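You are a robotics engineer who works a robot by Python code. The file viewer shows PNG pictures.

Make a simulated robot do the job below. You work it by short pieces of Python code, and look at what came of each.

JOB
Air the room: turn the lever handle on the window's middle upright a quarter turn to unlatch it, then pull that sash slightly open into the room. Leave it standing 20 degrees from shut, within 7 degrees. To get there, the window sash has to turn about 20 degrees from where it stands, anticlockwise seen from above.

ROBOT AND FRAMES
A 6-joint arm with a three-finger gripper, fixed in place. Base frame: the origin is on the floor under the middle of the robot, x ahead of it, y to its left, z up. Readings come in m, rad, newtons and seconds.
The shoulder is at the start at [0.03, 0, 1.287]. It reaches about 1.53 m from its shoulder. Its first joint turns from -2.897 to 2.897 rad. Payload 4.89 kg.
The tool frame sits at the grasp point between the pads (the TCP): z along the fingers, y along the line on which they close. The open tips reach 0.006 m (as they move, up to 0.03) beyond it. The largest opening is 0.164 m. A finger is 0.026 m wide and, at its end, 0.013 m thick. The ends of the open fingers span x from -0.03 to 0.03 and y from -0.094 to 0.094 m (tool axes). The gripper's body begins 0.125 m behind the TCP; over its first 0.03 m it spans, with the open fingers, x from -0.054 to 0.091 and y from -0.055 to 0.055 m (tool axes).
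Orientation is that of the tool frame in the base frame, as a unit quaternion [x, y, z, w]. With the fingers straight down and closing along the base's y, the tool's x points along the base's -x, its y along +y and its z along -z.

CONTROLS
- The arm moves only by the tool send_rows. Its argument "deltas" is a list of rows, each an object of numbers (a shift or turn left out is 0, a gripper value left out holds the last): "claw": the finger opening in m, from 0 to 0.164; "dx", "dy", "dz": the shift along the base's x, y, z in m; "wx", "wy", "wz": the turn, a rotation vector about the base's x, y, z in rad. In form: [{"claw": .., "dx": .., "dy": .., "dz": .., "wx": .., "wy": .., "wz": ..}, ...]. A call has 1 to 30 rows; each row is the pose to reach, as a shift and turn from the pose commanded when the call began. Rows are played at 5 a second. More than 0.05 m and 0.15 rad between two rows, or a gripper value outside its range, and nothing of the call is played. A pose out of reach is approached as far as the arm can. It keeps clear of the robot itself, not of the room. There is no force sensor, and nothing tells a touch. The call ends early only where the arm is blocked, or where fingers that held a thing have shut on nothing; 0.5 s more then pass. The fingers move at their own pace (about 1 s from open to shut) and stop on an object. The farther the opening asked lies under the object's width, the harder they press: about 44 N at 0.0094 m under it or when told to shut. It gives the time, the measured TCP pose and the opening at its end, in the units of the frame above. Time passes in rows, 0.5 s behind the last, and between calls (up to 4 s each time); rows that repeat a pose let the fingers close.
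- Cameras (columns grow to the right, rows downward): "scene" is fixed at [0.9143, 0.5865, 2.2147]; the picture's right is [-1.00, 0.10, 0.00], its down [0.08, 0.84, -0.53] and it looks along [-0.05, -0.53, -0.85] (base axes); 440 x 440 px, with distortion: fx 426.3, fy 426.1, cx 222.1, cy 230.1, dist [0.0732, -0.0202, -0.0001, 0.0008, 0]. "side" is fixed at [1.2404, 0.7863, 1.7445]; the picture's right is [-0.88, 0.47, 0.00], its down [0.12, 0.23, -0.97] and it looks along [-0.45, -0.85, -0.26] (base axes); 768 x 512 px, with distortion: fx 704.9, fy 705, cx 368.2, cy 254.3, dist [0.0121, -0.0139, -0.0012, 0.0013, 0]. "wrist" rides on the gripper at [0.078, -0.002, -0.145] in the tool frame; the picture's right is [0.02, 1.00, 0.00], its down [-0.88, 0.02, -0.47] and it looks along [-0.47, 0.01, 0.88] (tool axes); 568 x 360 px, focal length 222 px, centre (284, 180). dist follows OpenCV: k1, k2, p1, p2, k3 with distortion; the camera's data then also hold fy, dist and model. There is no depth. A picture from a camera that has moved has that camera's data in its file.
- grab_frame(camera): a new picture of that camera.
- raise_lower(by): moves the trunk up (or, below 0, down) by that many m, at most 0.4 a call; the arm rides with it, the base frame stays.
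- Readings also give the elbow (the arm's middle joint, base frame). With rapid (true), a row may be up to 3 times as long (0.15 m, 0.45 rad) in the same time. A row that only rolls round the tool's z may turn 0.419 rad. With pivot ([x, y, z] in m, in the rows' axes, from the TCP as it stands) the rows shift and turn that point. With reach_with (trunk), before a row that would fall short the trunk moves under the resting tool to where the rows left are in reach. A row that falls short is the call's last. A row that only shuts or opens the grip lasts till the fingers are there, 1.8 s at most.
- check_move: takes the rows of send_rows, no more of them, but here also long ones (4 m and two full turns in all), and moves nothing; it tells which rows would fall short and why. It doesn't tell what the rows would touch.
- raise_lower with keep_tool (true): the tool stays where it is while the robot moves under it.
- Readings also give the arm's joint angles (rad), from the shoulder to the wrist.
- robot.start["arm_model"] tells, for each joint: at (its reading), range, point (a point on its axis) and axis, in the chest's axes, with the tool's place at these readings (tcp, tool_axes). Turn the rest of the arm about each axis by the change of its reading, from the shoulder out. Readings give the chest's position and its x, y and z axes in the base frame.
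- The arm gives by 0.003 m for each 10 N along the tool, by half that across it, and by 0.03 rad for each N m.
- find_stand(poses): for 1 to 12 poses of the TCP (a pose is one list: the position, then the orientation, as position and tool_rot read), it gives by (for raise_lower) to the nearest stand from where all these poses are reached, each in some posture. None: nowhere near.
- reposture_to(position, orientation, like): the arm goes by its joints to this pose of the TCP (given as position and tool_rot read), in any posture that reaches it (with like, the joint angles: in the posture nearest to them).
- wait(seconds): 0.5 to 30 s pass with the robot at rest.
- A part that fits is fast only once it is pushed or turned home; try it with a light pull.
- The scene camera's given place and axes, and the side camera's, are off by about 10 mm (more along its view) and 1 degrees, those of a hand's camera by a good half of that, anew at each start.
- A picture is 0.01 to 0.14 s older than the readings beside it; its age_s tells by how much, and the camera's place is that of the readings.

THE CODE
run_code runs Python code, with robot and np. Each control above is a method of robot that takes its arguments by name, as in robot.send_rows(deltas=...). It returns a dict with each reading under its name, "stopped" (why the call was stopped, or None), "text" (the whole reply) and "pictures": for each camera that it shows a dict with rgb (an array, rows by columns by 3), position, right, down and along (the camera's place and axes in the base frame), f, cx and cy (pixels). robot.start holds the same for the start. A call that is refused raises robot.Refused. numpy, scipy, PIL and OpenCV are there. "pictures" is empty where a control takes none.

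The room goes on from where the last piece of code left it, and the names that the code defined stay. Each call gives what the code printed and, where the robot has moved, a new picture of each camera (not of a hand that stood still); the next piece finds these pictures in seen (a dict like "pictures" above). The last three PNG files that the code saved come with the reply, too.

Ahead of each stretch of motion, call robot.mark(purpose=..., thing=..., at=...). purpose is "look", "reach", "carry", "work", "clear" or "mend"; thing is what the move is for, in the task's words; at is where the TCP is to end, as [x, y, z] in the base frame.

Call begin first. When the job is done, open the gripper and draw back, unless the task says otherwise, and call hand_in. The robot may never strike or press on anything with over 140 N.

Request:
begin()

```text
The code runs in /workdir/runs/start0.
t: 0.0
position: [0.5477, 0.0673, 1.671]
tool_rot: [0.0, 1.0, 0.0, 0.0]
gripper_width: 0.1633
joint angles: [-0.129, -0.195, 0.0, 1.386, 0.0, 1.571, 0.129]
elbow: [-0.0842, -0.0161, 1.8678]
trunk travel left (down, up): [-0.334, 0.056]
chest position: [0.0003, 0.0009, 1.2852]
chest axes: [[1.0, 0.0, 0.0], [0.0, 1.0, 0.0], [0.0, 0.0, 1.0]]
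at 0 s; pictures: scene, wrist, side
```

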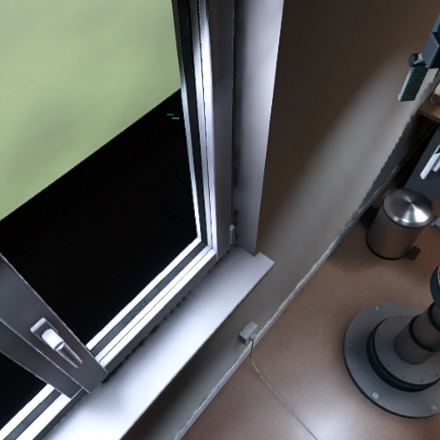

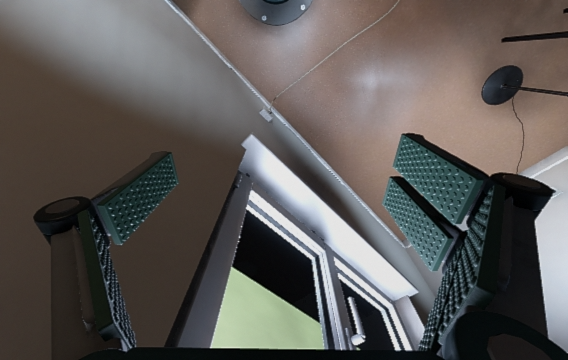

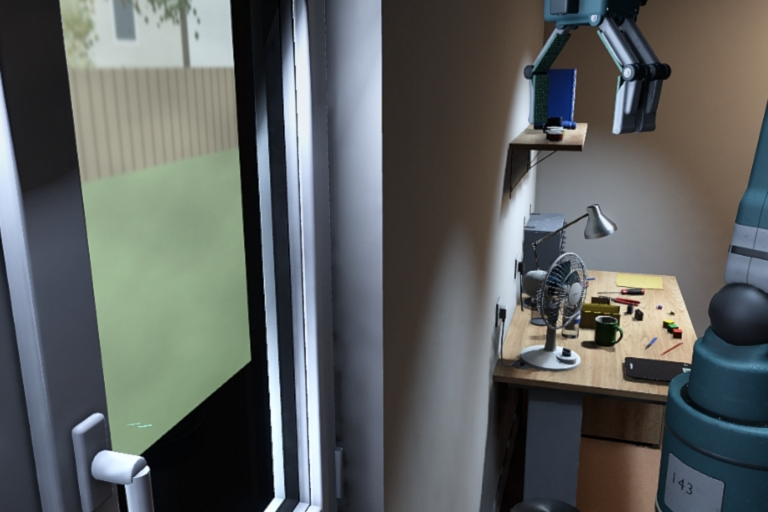

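```python
import numpy as np, cv2
from PIL import Image
S=robot.start
print(S.keys())
print(S['text'])
print(S['arm_model'])
for k,p in S['pictures'].items():
    print(k,{a:b for a,b in p.items() if a!='rgb'})
    im=Image.fromarray(p['rgb']); 
    s=3 if k!='side' else 2
    im.resize((im.width*s,im.height*s),Image.LANCZOS).save(f'{k}_big.png')
```

```text
dict_keys(['stopped', 'text', 't', 'position', 'tool_rot', 'gripper_width', 'joint angles', 'elbow', 'trunk travel left (down, up)', 'chest position', 'chest axes', 'pictures', 'arm_model'])
t: 0.0
position: [0.5477, 0.0673, 1.671]
tool_rot: [0.0, 1.0, 0.0, 0.0]
gripper_width: 0.1633
joint angles: [-0.129, -0.195, 0.0, 1.386, 0.0, 1.571, 0.129]
elbow: [-0.0842, -0.0161, 1.8678]
trunk travel left (down, up): [-0.334, 0.056]
chest position: [0.0003, 0.0009, 1.2852]
chest axes: [[1.0, 0.0, 0.0], [0.0, 1.0, 0.0], [0.0, 0.0, 1.0]]
{'at': [-0.12898, -0.19565, 0.0, 1.38649, 0.0, 1.5708, 0.12898], 'range': [[-2.86234, 2.86234], [-0.90757, 1.46608], [0.0, 0.0], [0.48869, 2.9147], [-2.86234, 2.86234], [-2.00713, 2.00713], [-3.00197, 3.00197]], 'point': [[0.03, 0.0, -0.178], [0.03, 0.0, 0.0], [-0.0043, -0.0045, 0.1744], [-0.0843, -0.0148, 0.5815], [0.4492, 0.0544, 0.6818], [0.5483, 0.0673, 0.6818], [0.5483, 0.0673, 0.6168]], 'axis': [[0.0, 0.0, -1.0], [0.0, 0.0, 0.0], [0.0, 0.0, 0.0], [0.0, 0.0, 0.0], [0.9917, 0.1287, 0.0], [-0.1287, 0.9917, 0.0], [0.0001, 0.0, -1.0]], 'slides': [False, False, False, False, False, False, False], 'tcp': [0.5483, 0.0672, 0.3848], 'tool_axes': [[-1.0, 0.0, -0.0001], [0.0, 1.0, 0.0], [0.0001, 0.0, -1.0]]}
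scene {'position': array([0.9143, 0.5865, 2.2147]), 'right': array([-0.9955,  0.0951,  0.    ]), 'down': array([ 0.0805,  0.8428, -0.5322]), 'along': array([-0.0506, -0.5298, -0.8466]), 'f': 426.3, 'cx': 222.1, 'cy': 230.1, 'fy': 426.1, 'dist': array([ 0.0732, -0.0202, -0.0001,  0.0008,  0.    ]), 'model': 'radial', 'age_s': 0.124}
wrist {'position': array([0.4702, 0.0639, 1.817 ]), 'right': array([-2.240e-02,  9.998e-01,  7.000e-04]), 'down': array([0.8808, 0.0195, 0.4731]), 'along': array([ 0.473 ,  0.0112, -0.881 ]), 'f': 221.9, 'cx': 284.0, 'cy': 180.0, 'age_s': 0.123}
side {'position': array([1.2404, 0.7863, 1.7445]), 'right': array([-0.8841,  0.4674,  0.    ]), 'down': array([ 0.1218,  0.2304, -0.9654]), 'along': array([-0.4512, -0.8535, -0.2607]), 'f': 704.9, 'cx': 368.2, 'cy': 254.3, 'fy': 705.0, 'dist': array([ 0.0121, -0.0139, -0.0012,  0.0013,  0.    ]), 'model': 'radial', 'age_s': 0.129}
at 0 s; pictures: scene_big.png, wrist_big.png, side_big.png
```

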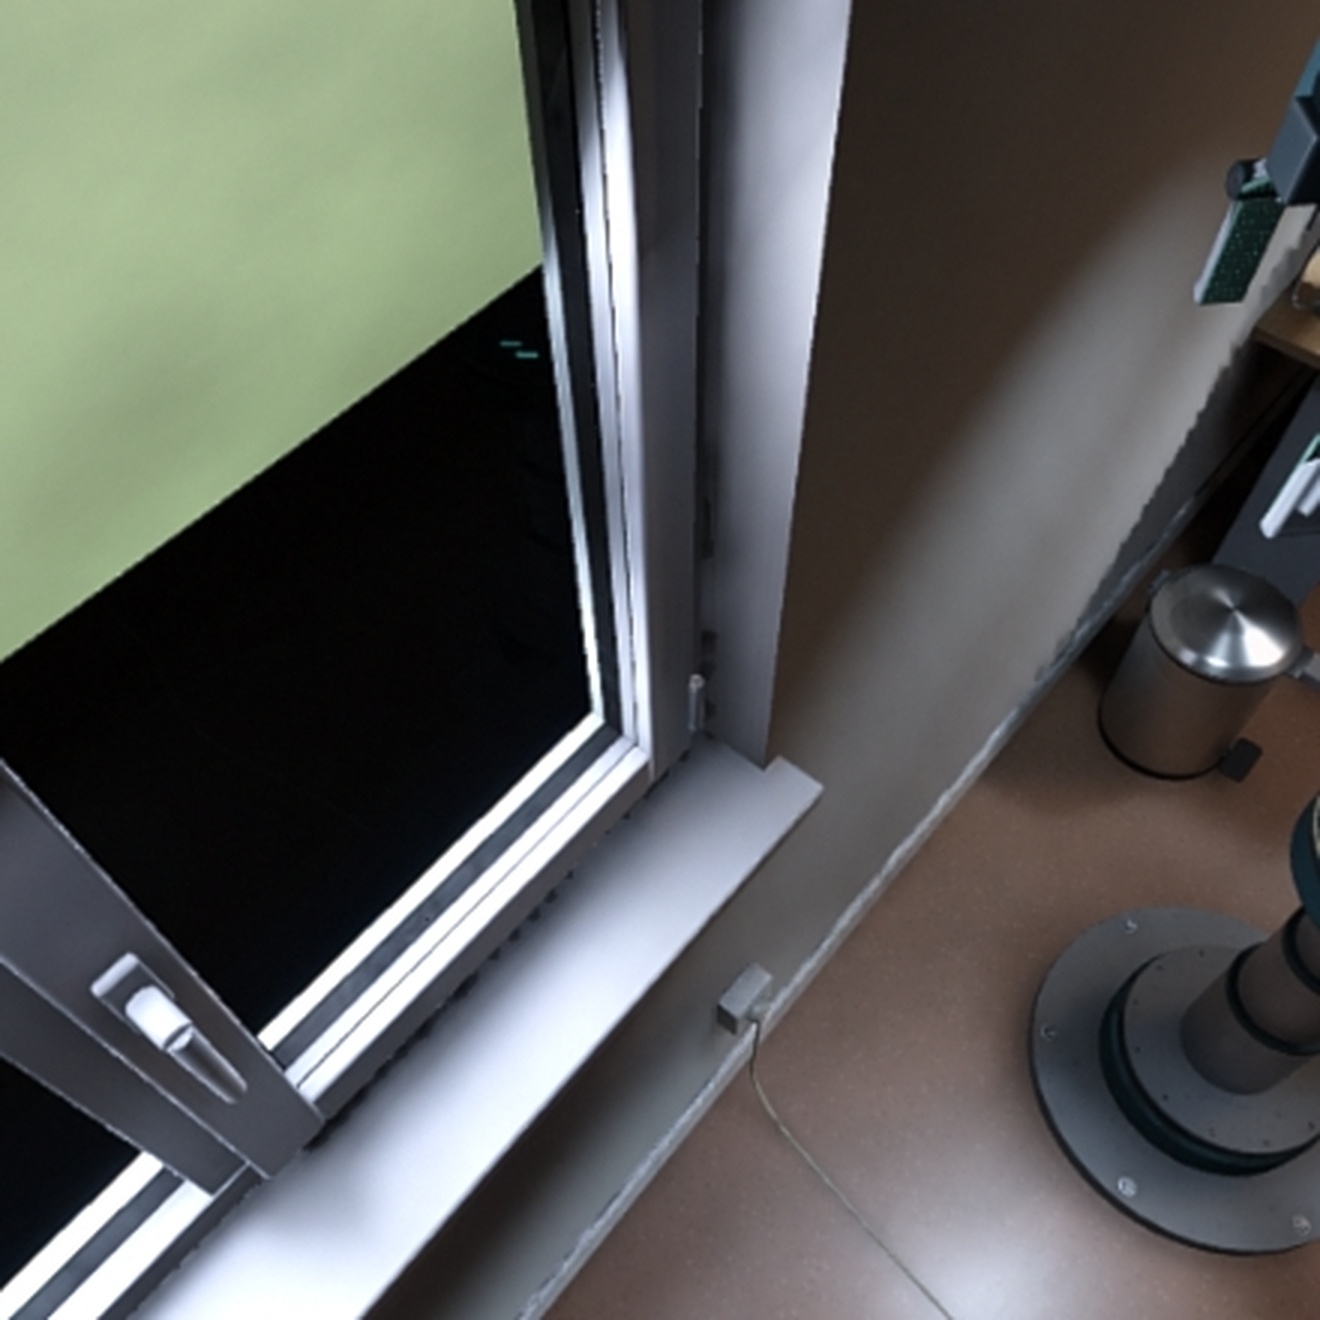

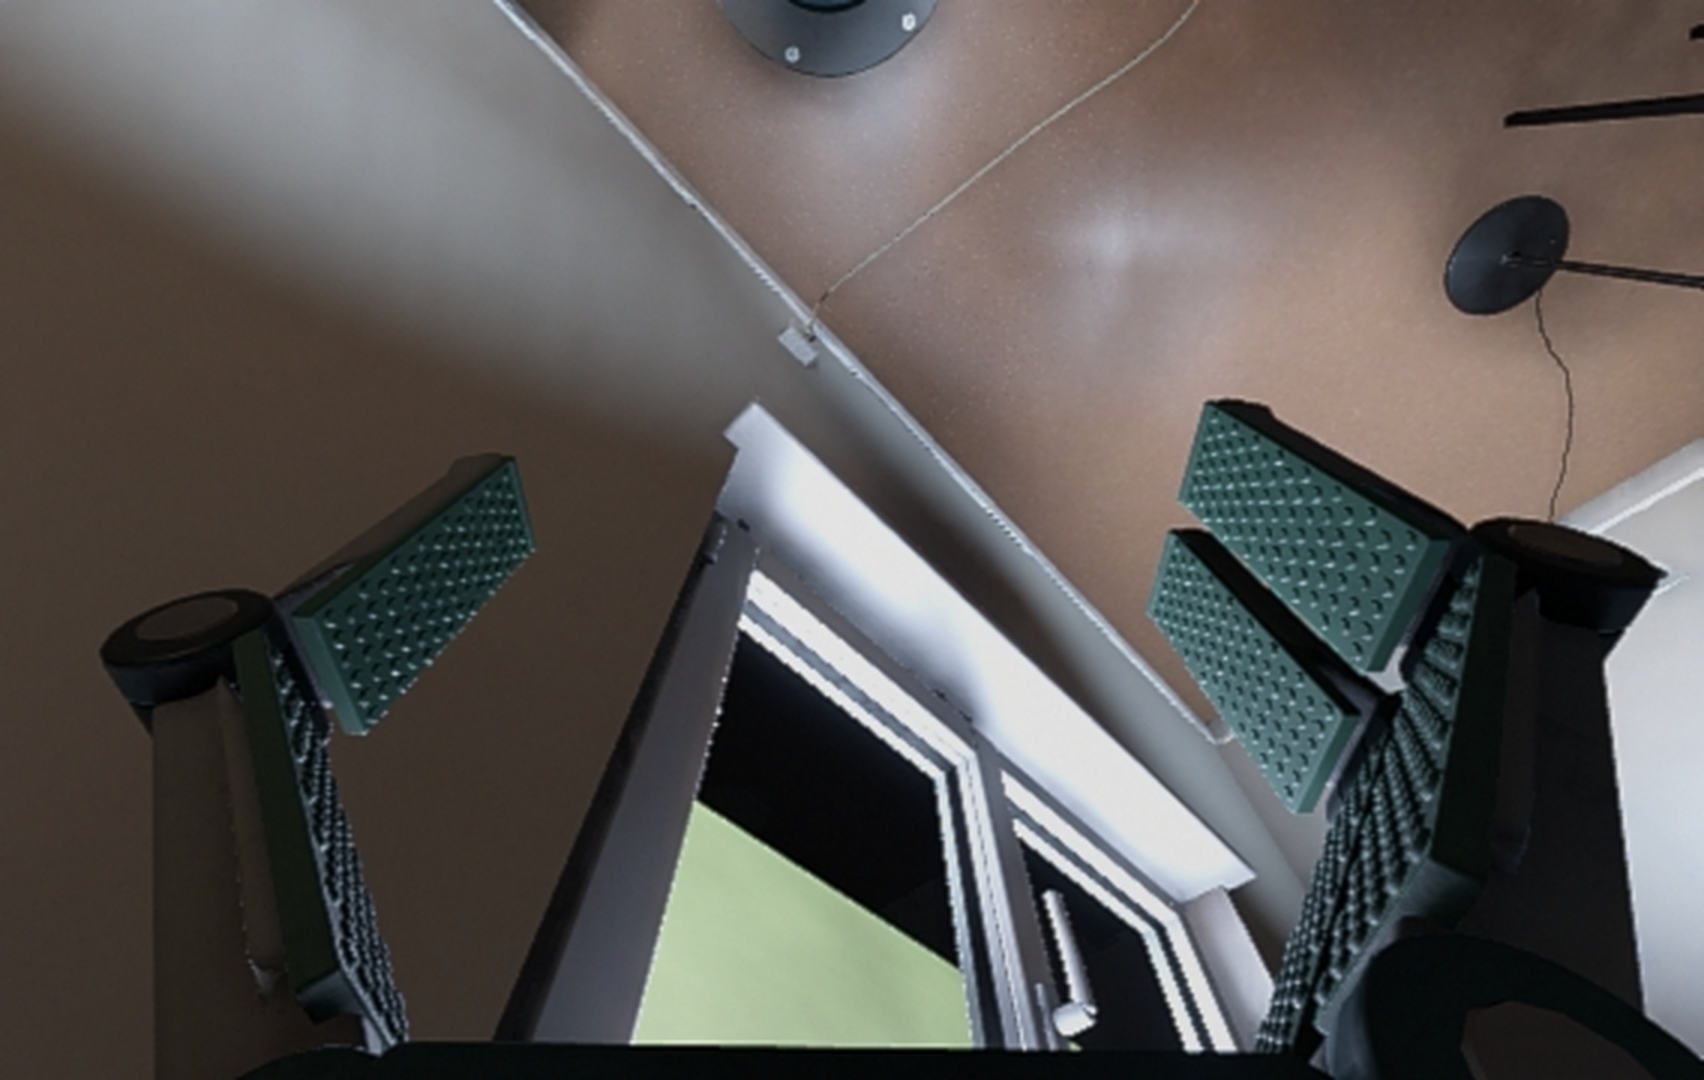

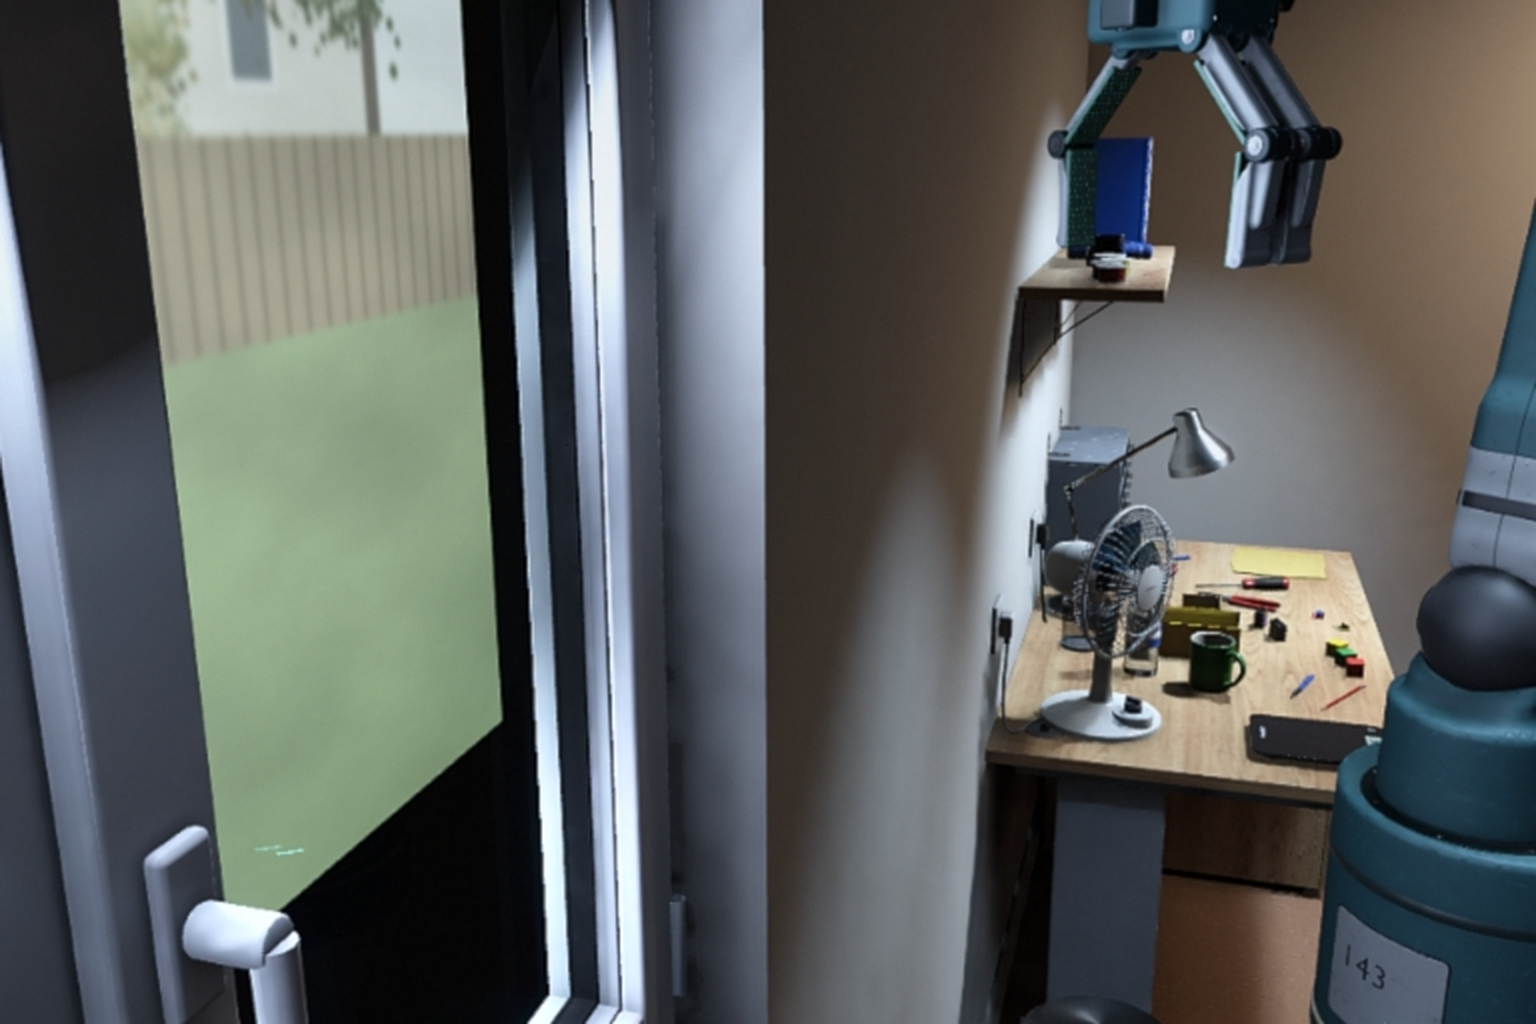

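```python
P0=S['pictures']
def ray(p,uv):
    uv=np.array(uv,float)
    if 'dist' in p:
        K=np.array([[p['f'],0,p['cx']],[0,p.get('fy',p['f']),p['cy']],[0,0,1]])
        x,y=cv2.undistortPoints(uv.reshape(1,1,2),K,np.array(p['dist'])).ravel()
    else:
        x=(uv[0]-p['cx'])/p['f'];y=(uv[1]-p['cy'])/p['f']
    d=np.array(p['right'])*x+np.array(p['down'])*y+np.array(p['along'])
    return np.array(p['position']),d/np.linalg.norm(d)
def proj(p,X):
    X=np.atleast_2d(X)-np.array(p['position'])
    c=np.stack([X@np.array(p['right']),X@np.array(p['down']),X@np.array(p['along'])],1)
    K=np.array([[p['f'],0,p['cx']],[0,p.get('fy',p['f']),p['cy']],[0,0,1]])
    uv,_=cv2.projectPoints(c,np.zeros(3),np.zeros(3),K,np.array(p.get('dist',np.zeros(5)),float))
    return uv.reshape(-1,2)
def tri(obs):
    A=np.zeros((3,3));b=np.zeros(3)
    for p,uv in obs:
        o,d=ray(p,uv);M=np.eye(3)-np.outer(d,d);A+=M;b+=M@o
    X=np.linalg.solve(A,b)
    return X,[np.round(proj(p,X)[0]-uv,1) for p,uv in obs]
def crop(p,box,s,name,gamma=1.0,grid=10):
    a=p['rgb'][box[1]:box[3],box[0]:box[2]]
    a=(255*(a/255.)**gamma).astype(np.uint8)
    a=cv2.resize(a,None,fx=s,fy=s,interpolation=cv2.INTER_CUBIC)
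    a=np.ascontiguousarray(a)
    for x in range(-(-box[0]//grid)*grid,box[2],grid):
        X=int((x-box[0]+.5)*s);cv2.line(a,(X,0),(X,8),(255,255,0),1);cv2.putText(a,str(x),(X-12,20),0,.4,(255,255,0),1)
        for y in range(-(-box[1]//grid)*grid,box[3],grid):
            Y=int((y-box[1]+.5)*s);cv2.circle(a,(X,Y),1,(255,0,0),-1)
    for y in range(-(-box[1]//grid)*grid,box[3],grid):
        Y=int((y-box[1]+.5)*s);cv2.line(a,(0,Y),(8,Y),(255,255,0),1);cv2.putText(a,str(y),(10,Y+4),0,.4,(255,255,0),1)
    Image.fromarray(a).save(name)
crop(P0['scene'],(10,295,130,415),9,'a.png',.7)
crop(P0['side'],(55,395,175,512),9,'b.png',.7)
crop(P0['wrist'],(300,240,420,360),9,'c.png',.7)
```

```text
at 0 s; pictures: a.png, b.png, c.png
```

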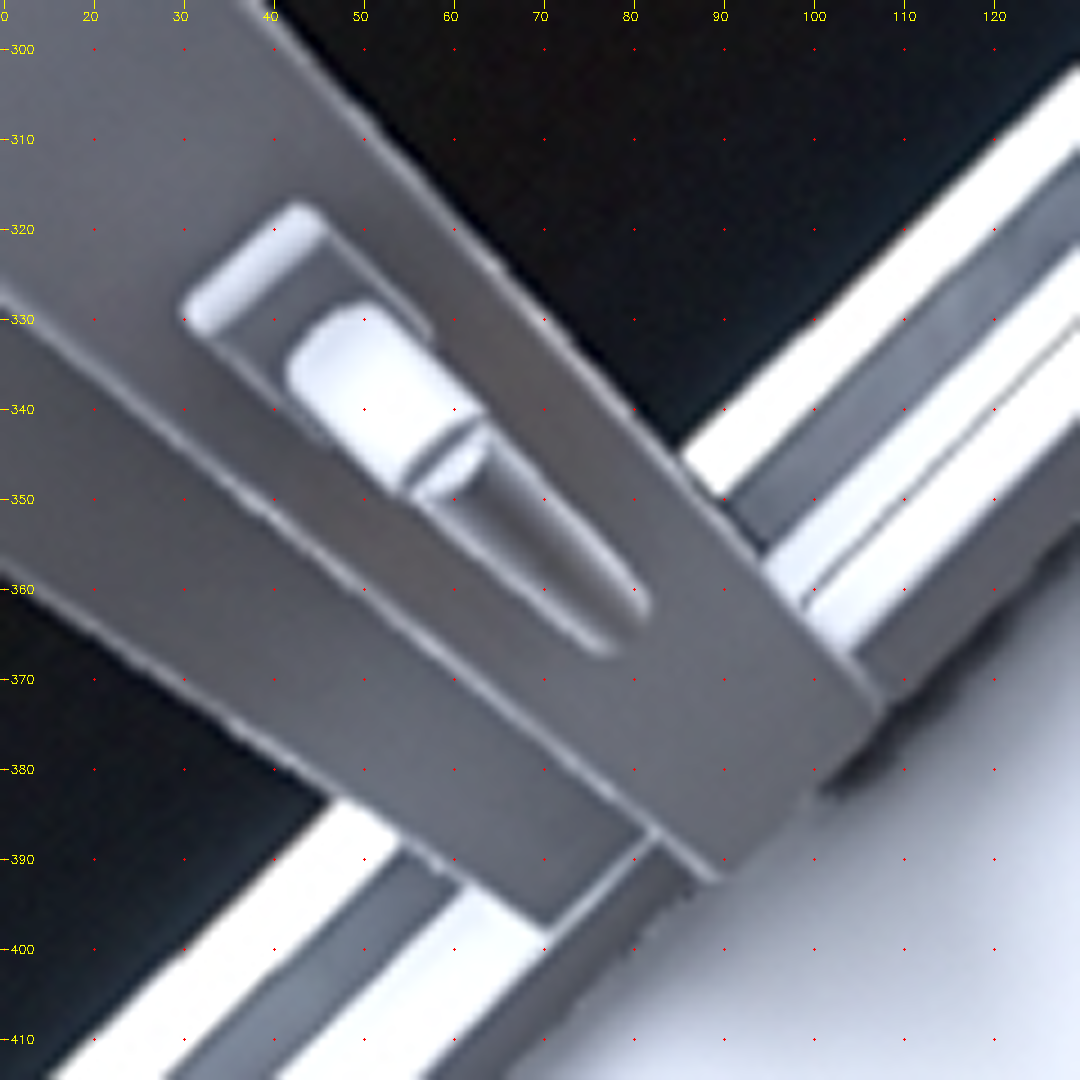

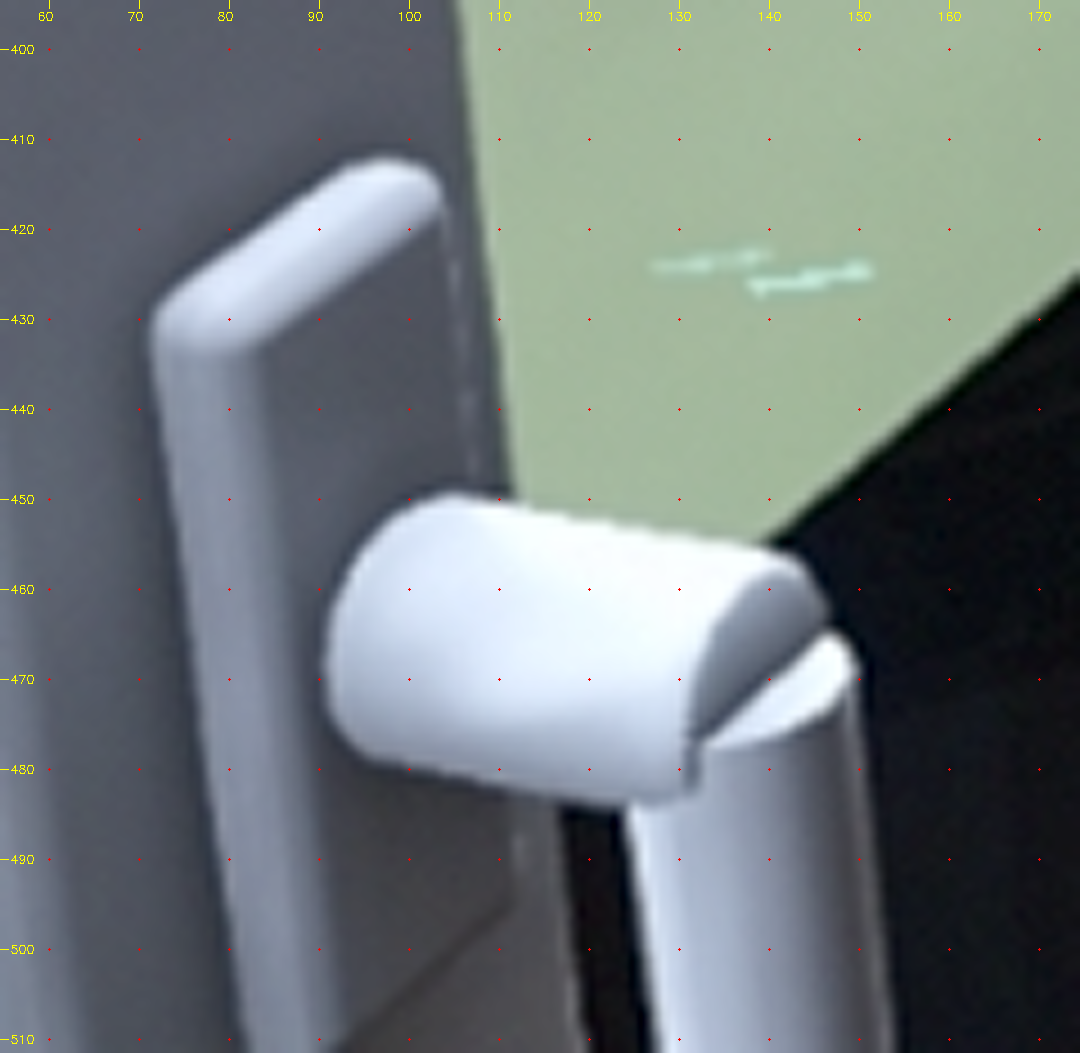

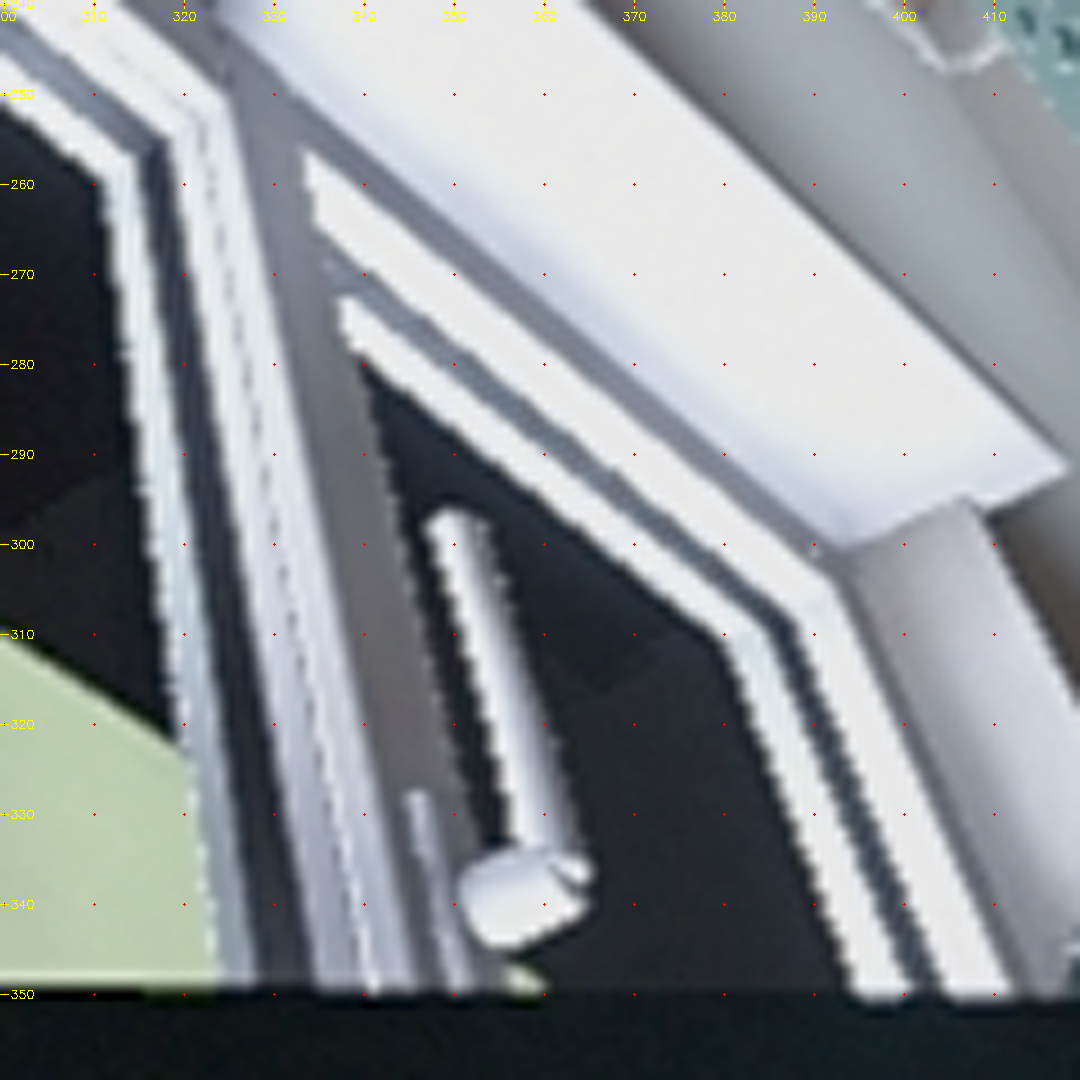

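```python
sc,sd,wr=P0['scene'],P0['side'],P0['wrist']
print('neck end',tri([(sc,(59.3,345.8)),(sd,(139.3,470.7)),(wr,(362,336.5))]))
print('neck end',tri([(sc,(59.3,345.8)),(sd,(139.3,470.7))]))
print('neck end',tri([(sc,(59.3,345.8)),(wr,(362,336.5))]))
print('neck end',tri([(sd,(139.3,470.7)),(wr,(362,336.5))]))
print('tip',tri([(sc,(78,363.5)),(wr,(350.5,297.5))]))
print('sill corner',tri([(sc,(822/3-.3,789/3-.3)),(wr,(754/3-.3,401/3-.3))]))
crop(sc,(180,200,290,290),10,'a.png',.7)
crop(sd,(255,420,375,512),9,'b.png',.6)
crop(wr,(210,120,300,220),10,'c.png',.6)
```

```text
neck end (array([1.17899452, 0.31716246, 1.45988701]), [array([ 0.3, -5.5]), array([-2.5,  6.9]), array([ 2.6, -0. ])])
neck end (array([1.17664119, 0.32978208, 1.47095151]), [array([-1.2, -0.5]), array([3. , 1.1])])
neck end (array([1.18542861, 0.31813568, 1.45215325]), [array([-2.1, -3.2]), array([ 1.7, -1.7])])
neck end (array([1.17621621, 0.30902624, 1.46071378]), [array([-0.7, -0.7]), array([ 0.1, -0.3])])
tip (array([1.18712113, 0.31672036, 1.32785318]), [array([-1.8, -2.6]), array([ 1.4, -1.2])])
sill corner (array([ 0.69902475, -0.0403782 ,  1.01468556]), [array([-3. , -3.4]), array([ 3. , -2.5])])
at 0 s; pictures: a.png, b.png, c.png
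```

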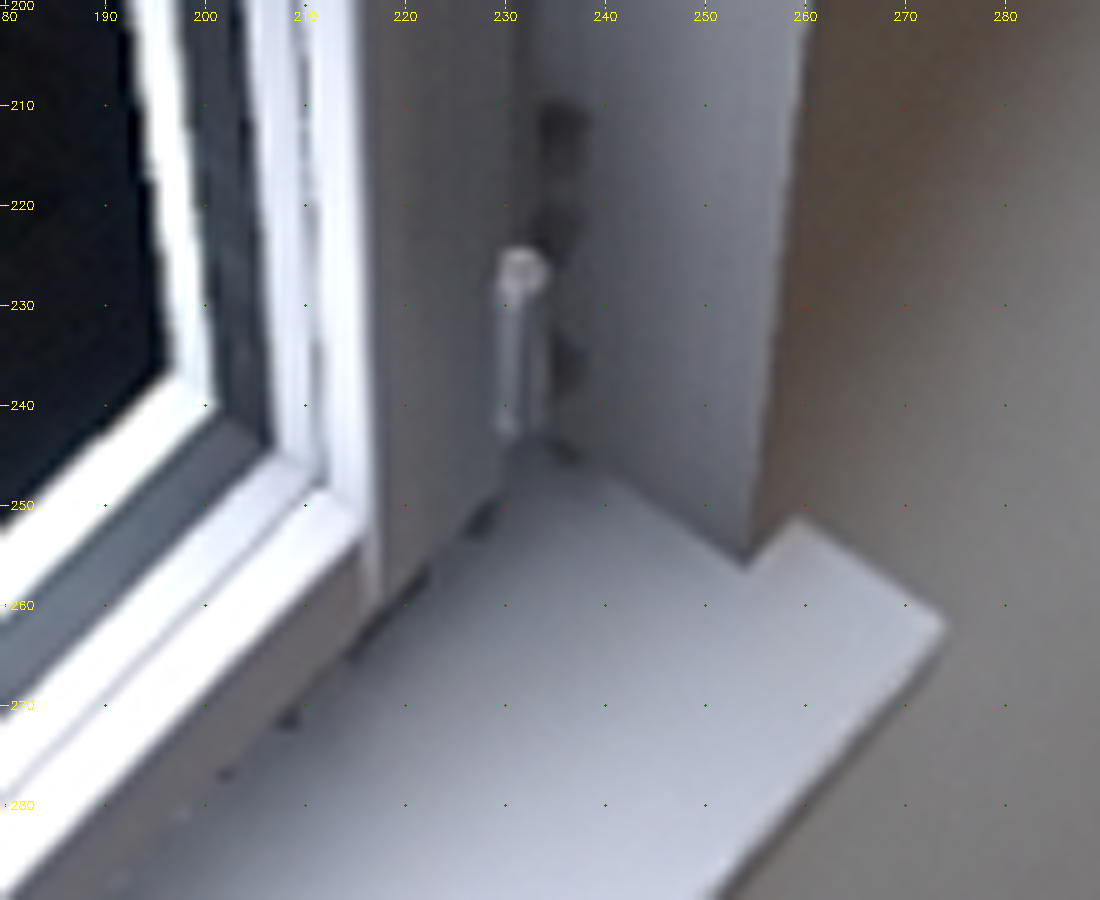

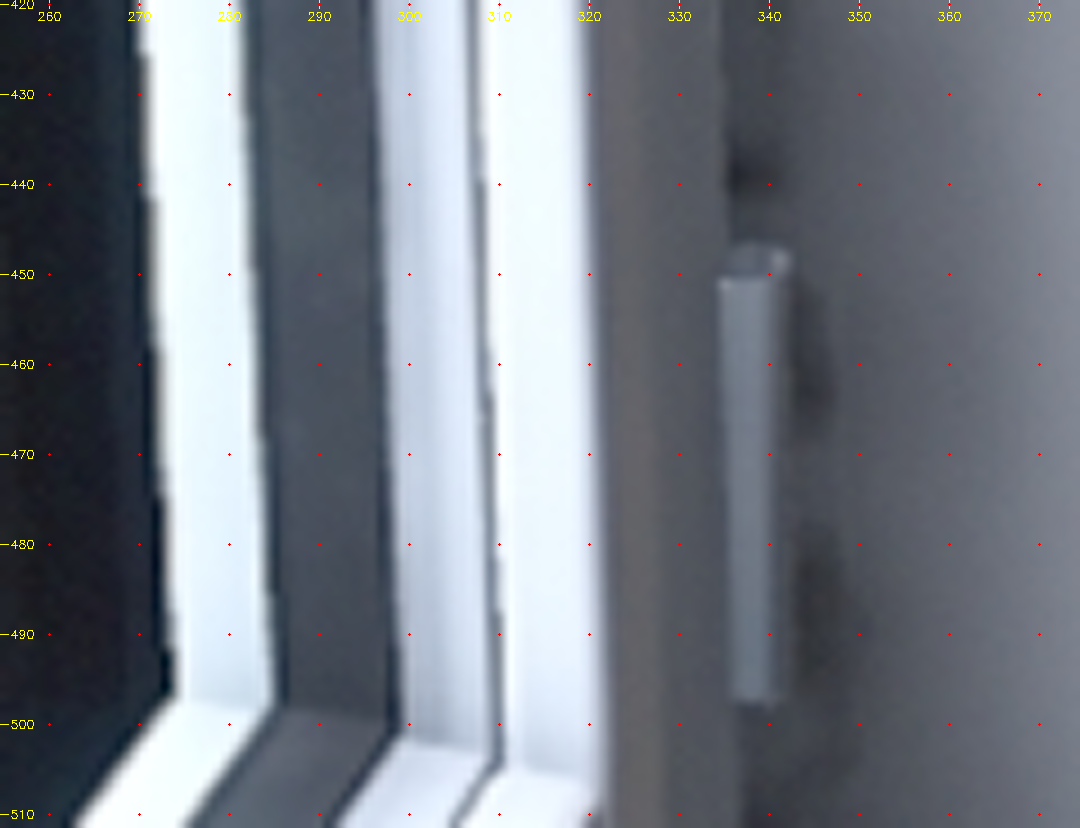

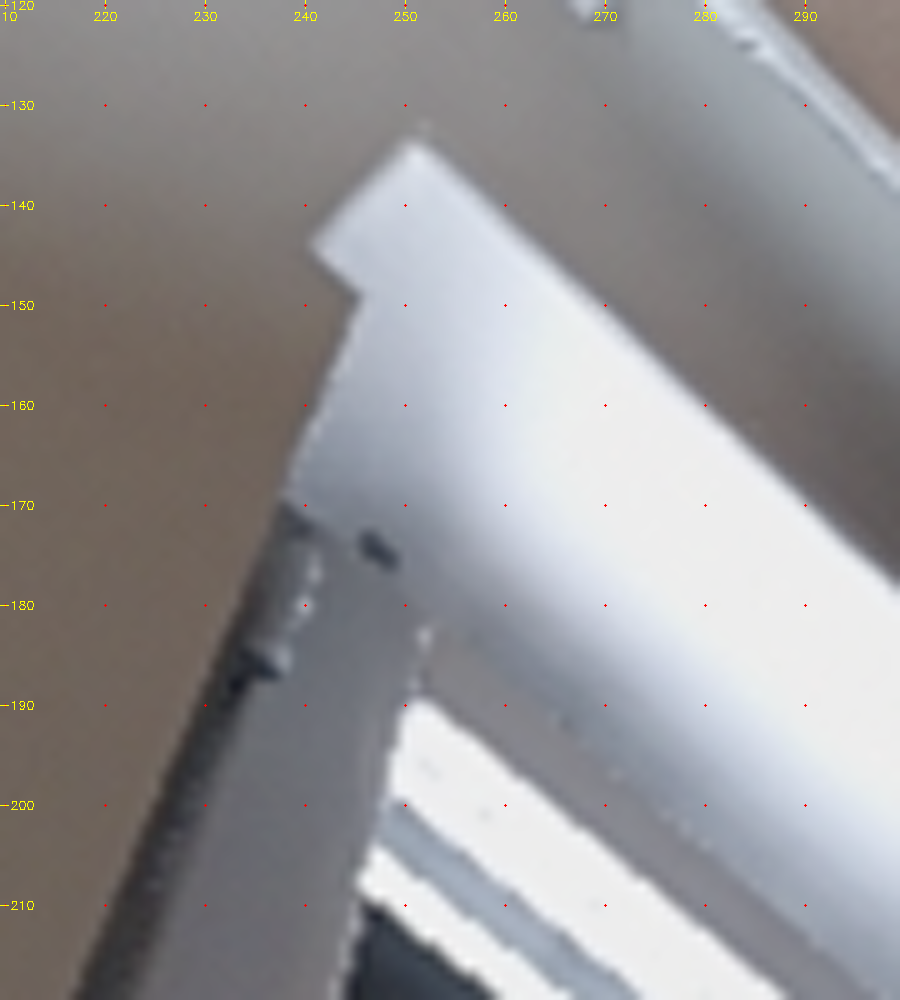

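```python
from scipy.spatial.transform import Rotation as Rot
from scipy.optimize import least_squares
crop(sc,(330,280,440,430),7,'a.png',.7)
crop(wr,(220,0,330,130),8,'b.png',.7)
crop(sd,(510,0,690,150),6,'c.png',.6)
def onz(p,uv,z):
    o,d=ray(p,uv);return o+d*(z-o[2])/d[2]
print('hinge',tri([(sc,(231.7,226.5)),(sd,(338.5,448.5)),(wr,(236,185.5))]))
for p,a,b in [(sc,(274,262),(120,439)),(wr,(251,133.3),(418.5,291.3)),(sc,(196.5,236.7),(85.3,345)),(wr,(245.3,208.5),(311,259.7)),(wr,(250.5,189),(324.5,250.5))]:
    A=onz(p,a,1.015);B=onz(p,b,1.015);print(A,B,np.degrees(np.arctan2(*(B-A)[[1,0]])))
```

```text
hinge (array([ 0.83020746, -0.0797329 ,  1.18009159]), [array([-2.6, -2.5]), array([2. , 0.1]), array([ 1.7, -1.6])])
[ 0.69021232 -0.02967349  1.015     ] [1.15623261 0.42699059 1.015     ] 44.41902962797884
[ 0.70815128 -0.05189323  1.015     ] [1.59377384 0.84558932 1.015     ] 45.38108639993383
[ 0.92892396 -0.1467262   1.015     ] [1.26243568 0.17959344 1.015     ] 44.37550736886555
[ 1.04702884 -0.09316799  1.015     ] [1.35752322 0.22165788 1.015     ] 45.39687206781459
[ 0.94670619 -0.06538868  1.015     ] [1.29216639 0.28331774 1.015     ] 45.26793701019705
at 0 s; pictures: a.png, b.png, c.png
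```

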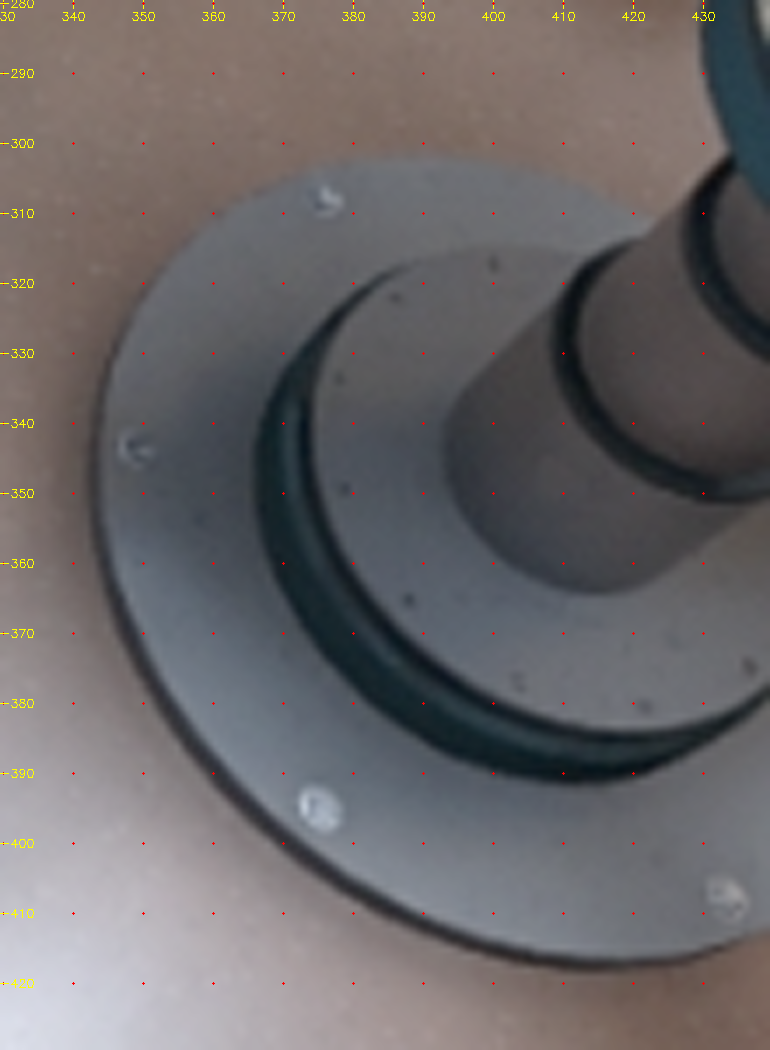

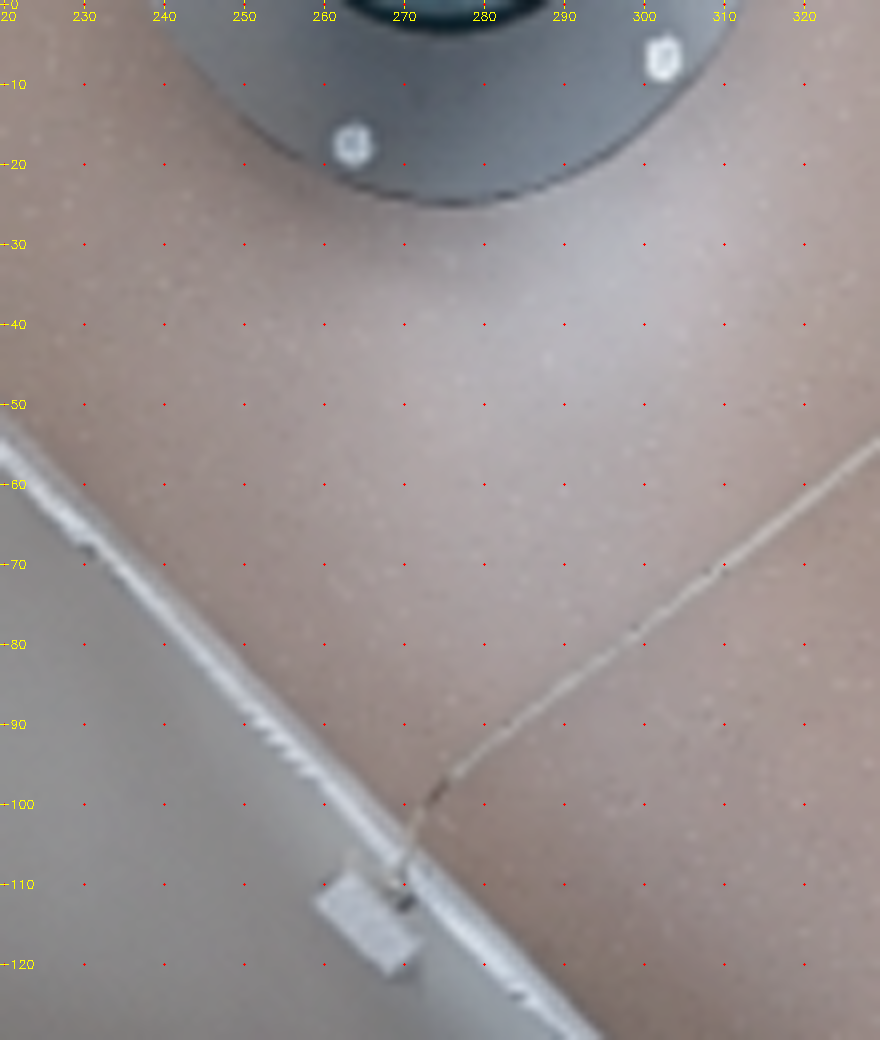

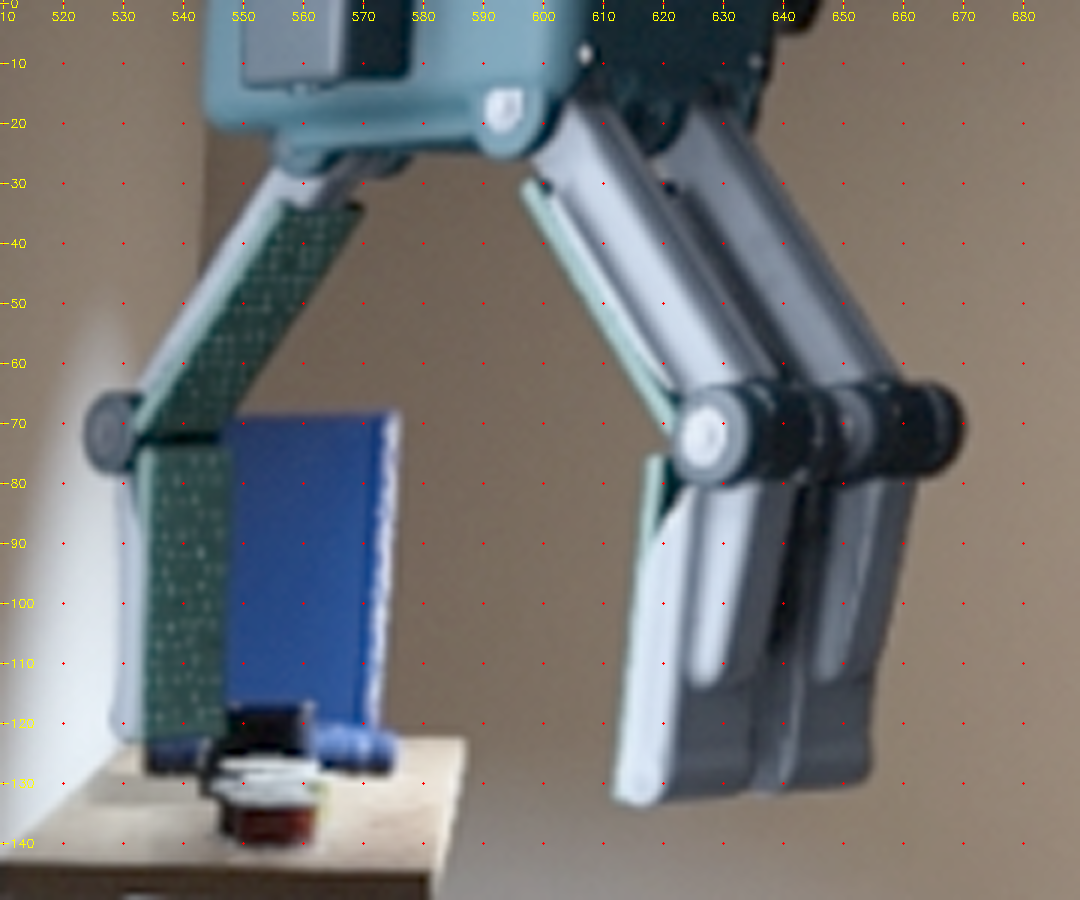

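```python
def adj(p,d):
    q=dict(p);R=Rot.from_rotvec(d[3:6]).as_matrix()
    q['position']=np.array(p['position'])+d[:3]
    for k in('right','down','along'):q[k]=R@np.array(p[k])
    return q
def adjw(p,d):
    # correction in camera axes
    C=np.stack([p['right'],p['down'],p['along']],1)
    return adj(p,np.r_[C@d[:3],C@d[3:]])
obs={'neck':dict(sc=(59.3,345.8),sd=(139.3,470.7),wr=(362,336.5)),
'tip':dict(sc=(78,363.5),wr=(350.5,297.5)),
's1':dict(sc=(274,262),wr=(251,133.3)),
's2':dict(sc=(259.3,251.3),wr=(240.3,144)),
's3':dict(sc=(254,256.5),wr=(245.5,149)),
'hinge':dict(sc=(231.7,226.5),sd=(338.5,448.5),wr=(236,185.5)),
'gc':dict(sc=(196.5,236.7),sd=(274,497)),
'gc2':dict(sc=(201.3,240.3),sd=(285,498.3)),
'gc3':dict(sc=(207,244.7),sd=(299,501)),
'ic':dict(sc=(216,252),sd=(321,508),wr=(250.5,189)),
'b1':dict(sc=(348.8,343.5),wr=(263.6,17.6)),
'b2':dict(sc=(375.3,395.2),wr=(302.5,6.8)),
'b0':dict(sc=(376,308)),'b3':dict(sc=(433.5,408)),
'pl':dict(sc=(31.8,329.7),sd=(78,430.5)),
'pr':dict(sc=(43.3,319.3),sd=(99,415)),
'f1':dict(sd=(540,122.5),sc=(407,100.5)),
'f2':dict(sd=(612,132.5)),
'se1':dict(sc=(120,439)),'se2':dict(wr=(418.5,291.3)),
'ic2':dict(wr=(324.5,250.5)),
'st1':dict(sc=(107.5,373)),'st2':dict(sc=(89,392.3)),
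'e1':dict(sc=(39,295)),'e2':dict(sd=(105.3,395)),'e3':dict(sd=(61,2)),'e4':dict(wr=(346,349)),
'w1':dict(sd=(381.5,2)),'w2':dict(sd=(383.5,510)),'w3':dict(sc=(283,2)),
}
names=list(obs)
cams0=dict(sc=sc,sd=sd,wr=wr)
init={}
z0=dict(b0=.02,b3=.02,f2=1.665,se1=1.015,se2=1.015,ic2=1.11,st1=1.05,st2=1.05,e1=1.5,e2=1.5,e3=1.78,e4=1.48,w1=1.81,w2=1.1,w3=1.7)
for k,o in obs.items():
    if len(o)>1:init[k]=tri([(cams0[c],uv) for c,uv in o.items()])[0]
    else:
        (c,uv),=o.items();init[k]=onz(cams0[c],uv,z0[k])
def unpack(x):
    cams=dict(sc=adj(sc,x[:6]),sd=adj(sd,x[6:12]),wr=adjw(wr,x[12:18]))
    return cams,x[18],{k:x[19+3*i:22+3*i] for i,k in enumerate(names)}
def res(x):
    cams,th,X=unpack(x);r=[]
    r+=list(x[:3]/.007)+list(x[3:6]/.011)+list(x[6:9]/.007)+list(x[9:12]/.011)+list(x[12:15]/.004)+list(x[15:18]/.007)
    for k,o in obs.items():
        for c,uv in o.items():r+=list((proj(cams[c],X[k])[0]-uv)/.7)
    u=np.array([np.cos(th),np.sin(th),0]);n=np.array([-u[1],u[0],0])
    s=.001
    r+=list((X['neck']-X['tip'])[:2]/s)
    for k in('s2','s3','se1','se2'):r.append((X[k][2]-X['s1'][2])/s)
    for a,b in(('s1','se1'),('s1','se2'),('s2','s3'),('ic','ic2'),('pl','pr'),('st1','st2'),('st1','ic')):r.append((X[a]-X[b])@n/s)
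    for a,b in(('ic','ic2'),('pl','pr'),('st1','st2'),('b0','b1'),('b1','b2'),('b2','b3')):r.append((X[a]-X[b])[2]/s)
    r.append((X['s1']-X['s2'])@u/s)
    for k in('e1','e2','e3','e4','ic2'):r+=list((X[k]-X['st1'])[:2]/.0015)
    for k in('w1','w2','w3'):r+=list((X[k]-X['s3'])[:2]/s)
    R60=Rot.from_rotvec([0,0,np.pi/3])
    for a,b in(('b0','b1'),('b1','b2'),('b2','b3')):r+=list((R60.apply(X[a])-X[b])[:2]/.002)
    r+=list((X['f1']-[.5477,.0673-.0817,1.665])/.002)
    r+=list((X['f2']-[.5477+.03,.0673+.0817,1.665])/.002)
    return np.array(r)
x0=np.r_[np.zeros(18),np.pi/4,np.concatenate([init[k] for k in names])]
sol=least_squares(res,x0,loss='soft_l1',f_scale=2)
cams,th,X=unpack(sol.x)
np.set_printoptions(precision=4,suppress=True)
print(sol.cost,np.degrees(th));print(sol.x[:18].reshape(3,6))
u=np.array([np.cos(th),np.sin(th),0]);n=np.array([-u[1],u[0],0])
for k in names:print(k,X[k],np.array([(X[k]-X['neck'])@u,(X[k]-X['neck'])@n]),[np.round(proj(cams[c],X[k])[0]-uv,1) for c,uv in obs[k].items()])
```

```text
15.042149789619087 45.35494785687147
[[ 0.0049 -0.0154 -0.0188 -0.0107 -0.0075  0.0163]
 [ 0.0051  0.004   0.0013 -0.0081 -0.0064  0.0072]
 [ 0.001   0.0043 -0.0001 -0.0088  0.0017 -0.0023]]
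neck [1.1866 0.3138 1.4667] [0. 0.] [array([-0.5, -0.9]), array([-0. ,  0.1]), array([ 0. , -0.4])]
tip [1.1871 0.3131 1.3473] [-0.0002 -0.0008] [array([0.6, 0.4]), array([0.5, 0.4])]
s1 [ 0.7175 -0.0486  1.0259] [-0.5874  0.0791] [array([ 0.3, -0.1]), array([0. , 0.1])]
s2 [ 0.7595 -0.0902  1.0259] [-0.5876  0.02  ] [array([-0.2, -0. ]), array([0.1, 0.1])]
s3 [ 0.7778 -0.0719  1.026 ] [-0.5616  0.0198] [array([0. , 0.2]), array([ 0.1, -0.2])]
hinge [ 0.8477 -0.0852  1.1857] [-0.522  -0.0392] [array([0.3, 0.4]), array([0., 0.]), array([-0.5,  0.5])]
gc [ 0.9502 -0.0964  1.1278] [-0.4579 -0.1201] [array([0.3, 0.2]), array([-0.2, -0.1])]
gc2 [ 0.9377 -0.0825  1.1297] [-0.4568 -0.1014] [array([-0.1, -0. ]), array([0., 0.])]
gc3 [ 0.9221 -0.066   1.13  ] [-0.4561 -0.0787] [array([-0.1, -0.1]), array([0.1, 0. ])]
ic [ 0.8966 -0.045   1.1227] [-0.459  -0.0458] [array([ 0.2, -0.5]), array([-0.2,  0.1]), array([0.3, 0.1])]
b1 [ 0.2457 -0.0713  0.0544] [-0.9351  0.3989] [array([ 0.1, -0. ]), array([-0.1, -0.1])]
b2 [0.1845 0.1774 0.0544] [-0.8013  0.6171] [array([ 0. , -0.1]), array([0. , 0.1])]
b0 [ 0.0606 -0.248   0.0544] [-1.1909  0.4063] [array([-0.4, -0.1])]
b3 [-0.0615  0.2484  0.0544] [-0.9235  0.8421] [array([-0.1,  0. ])]
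pl [1.2225 0.2951 1.4993] [ 0.0119 -0.0386] [array([0., 0.]), array([-0.1, -0.1])]
pr [1.2062 0.2785 1.4995] [-0.0113 -0.0388] [array([0.1, 0. ]), array([0. , 0.1])]
f1 [ 0.5471 -0.0155  1.6655] [-0.6837  0.2236] [array([ 0.4, -0.1]), array([-0.6,  0.1])]
f2 [0.577  0.1498 1.6648] [-0.5451  0.3185] [array([-0.1, -0. ])]
se1 [1.1671 0.4066 1.0259] [0.0524 0.0791] [array([0., 0.])]
se2 [1.6063 0.8514 1.0258] [0.6775 0.0792] [array([-0.2,  0.2])]
ic2 [1.1979 0.2599 1.1228] [-0.0304 -0.0459] [array([ 0.1, -0.3])]
st1 [1.1978 0.2598 1.074 ] [-0.0305 -0.0459] [array([-0.,  0.])]
st2 [1.2398 0.3023 1.074 ] [ 0.0293 -0.0459] [array([-0., -0.])]
e1 [1.1972 0.2593 1.554 ] [-0.0313 -0.0459] [array([-0.2,  0.2])]
e2 [1.1986 0.2597 1.5058] [-0.03   -0.0465] [array([ 0.1, -0. ])]
e3 [1.1979 0.2598 1.7888] [-0.0305 -0.046 ] [array([ 0., -0.])]
e4 [1.1977 0.2602 1.4956] [-0.0303 -0.0456] [array([-0.2,  0.1])]
w1 [ 0.7776 -0.0718  1.8276] [-0.5617  0.0201] [array([-0.2,  0. ])]
w2 [ 0.7778 -0.0719  1.064 ] [-0.5617  0.0199] [array([-0.,  0.])]
w3 [ 0.778  -0.0719  1.8248] [-0.5615  0.0196] [array([0.2, 0. ])]
at 0 s; pictures: none, as the robot has not moved
```

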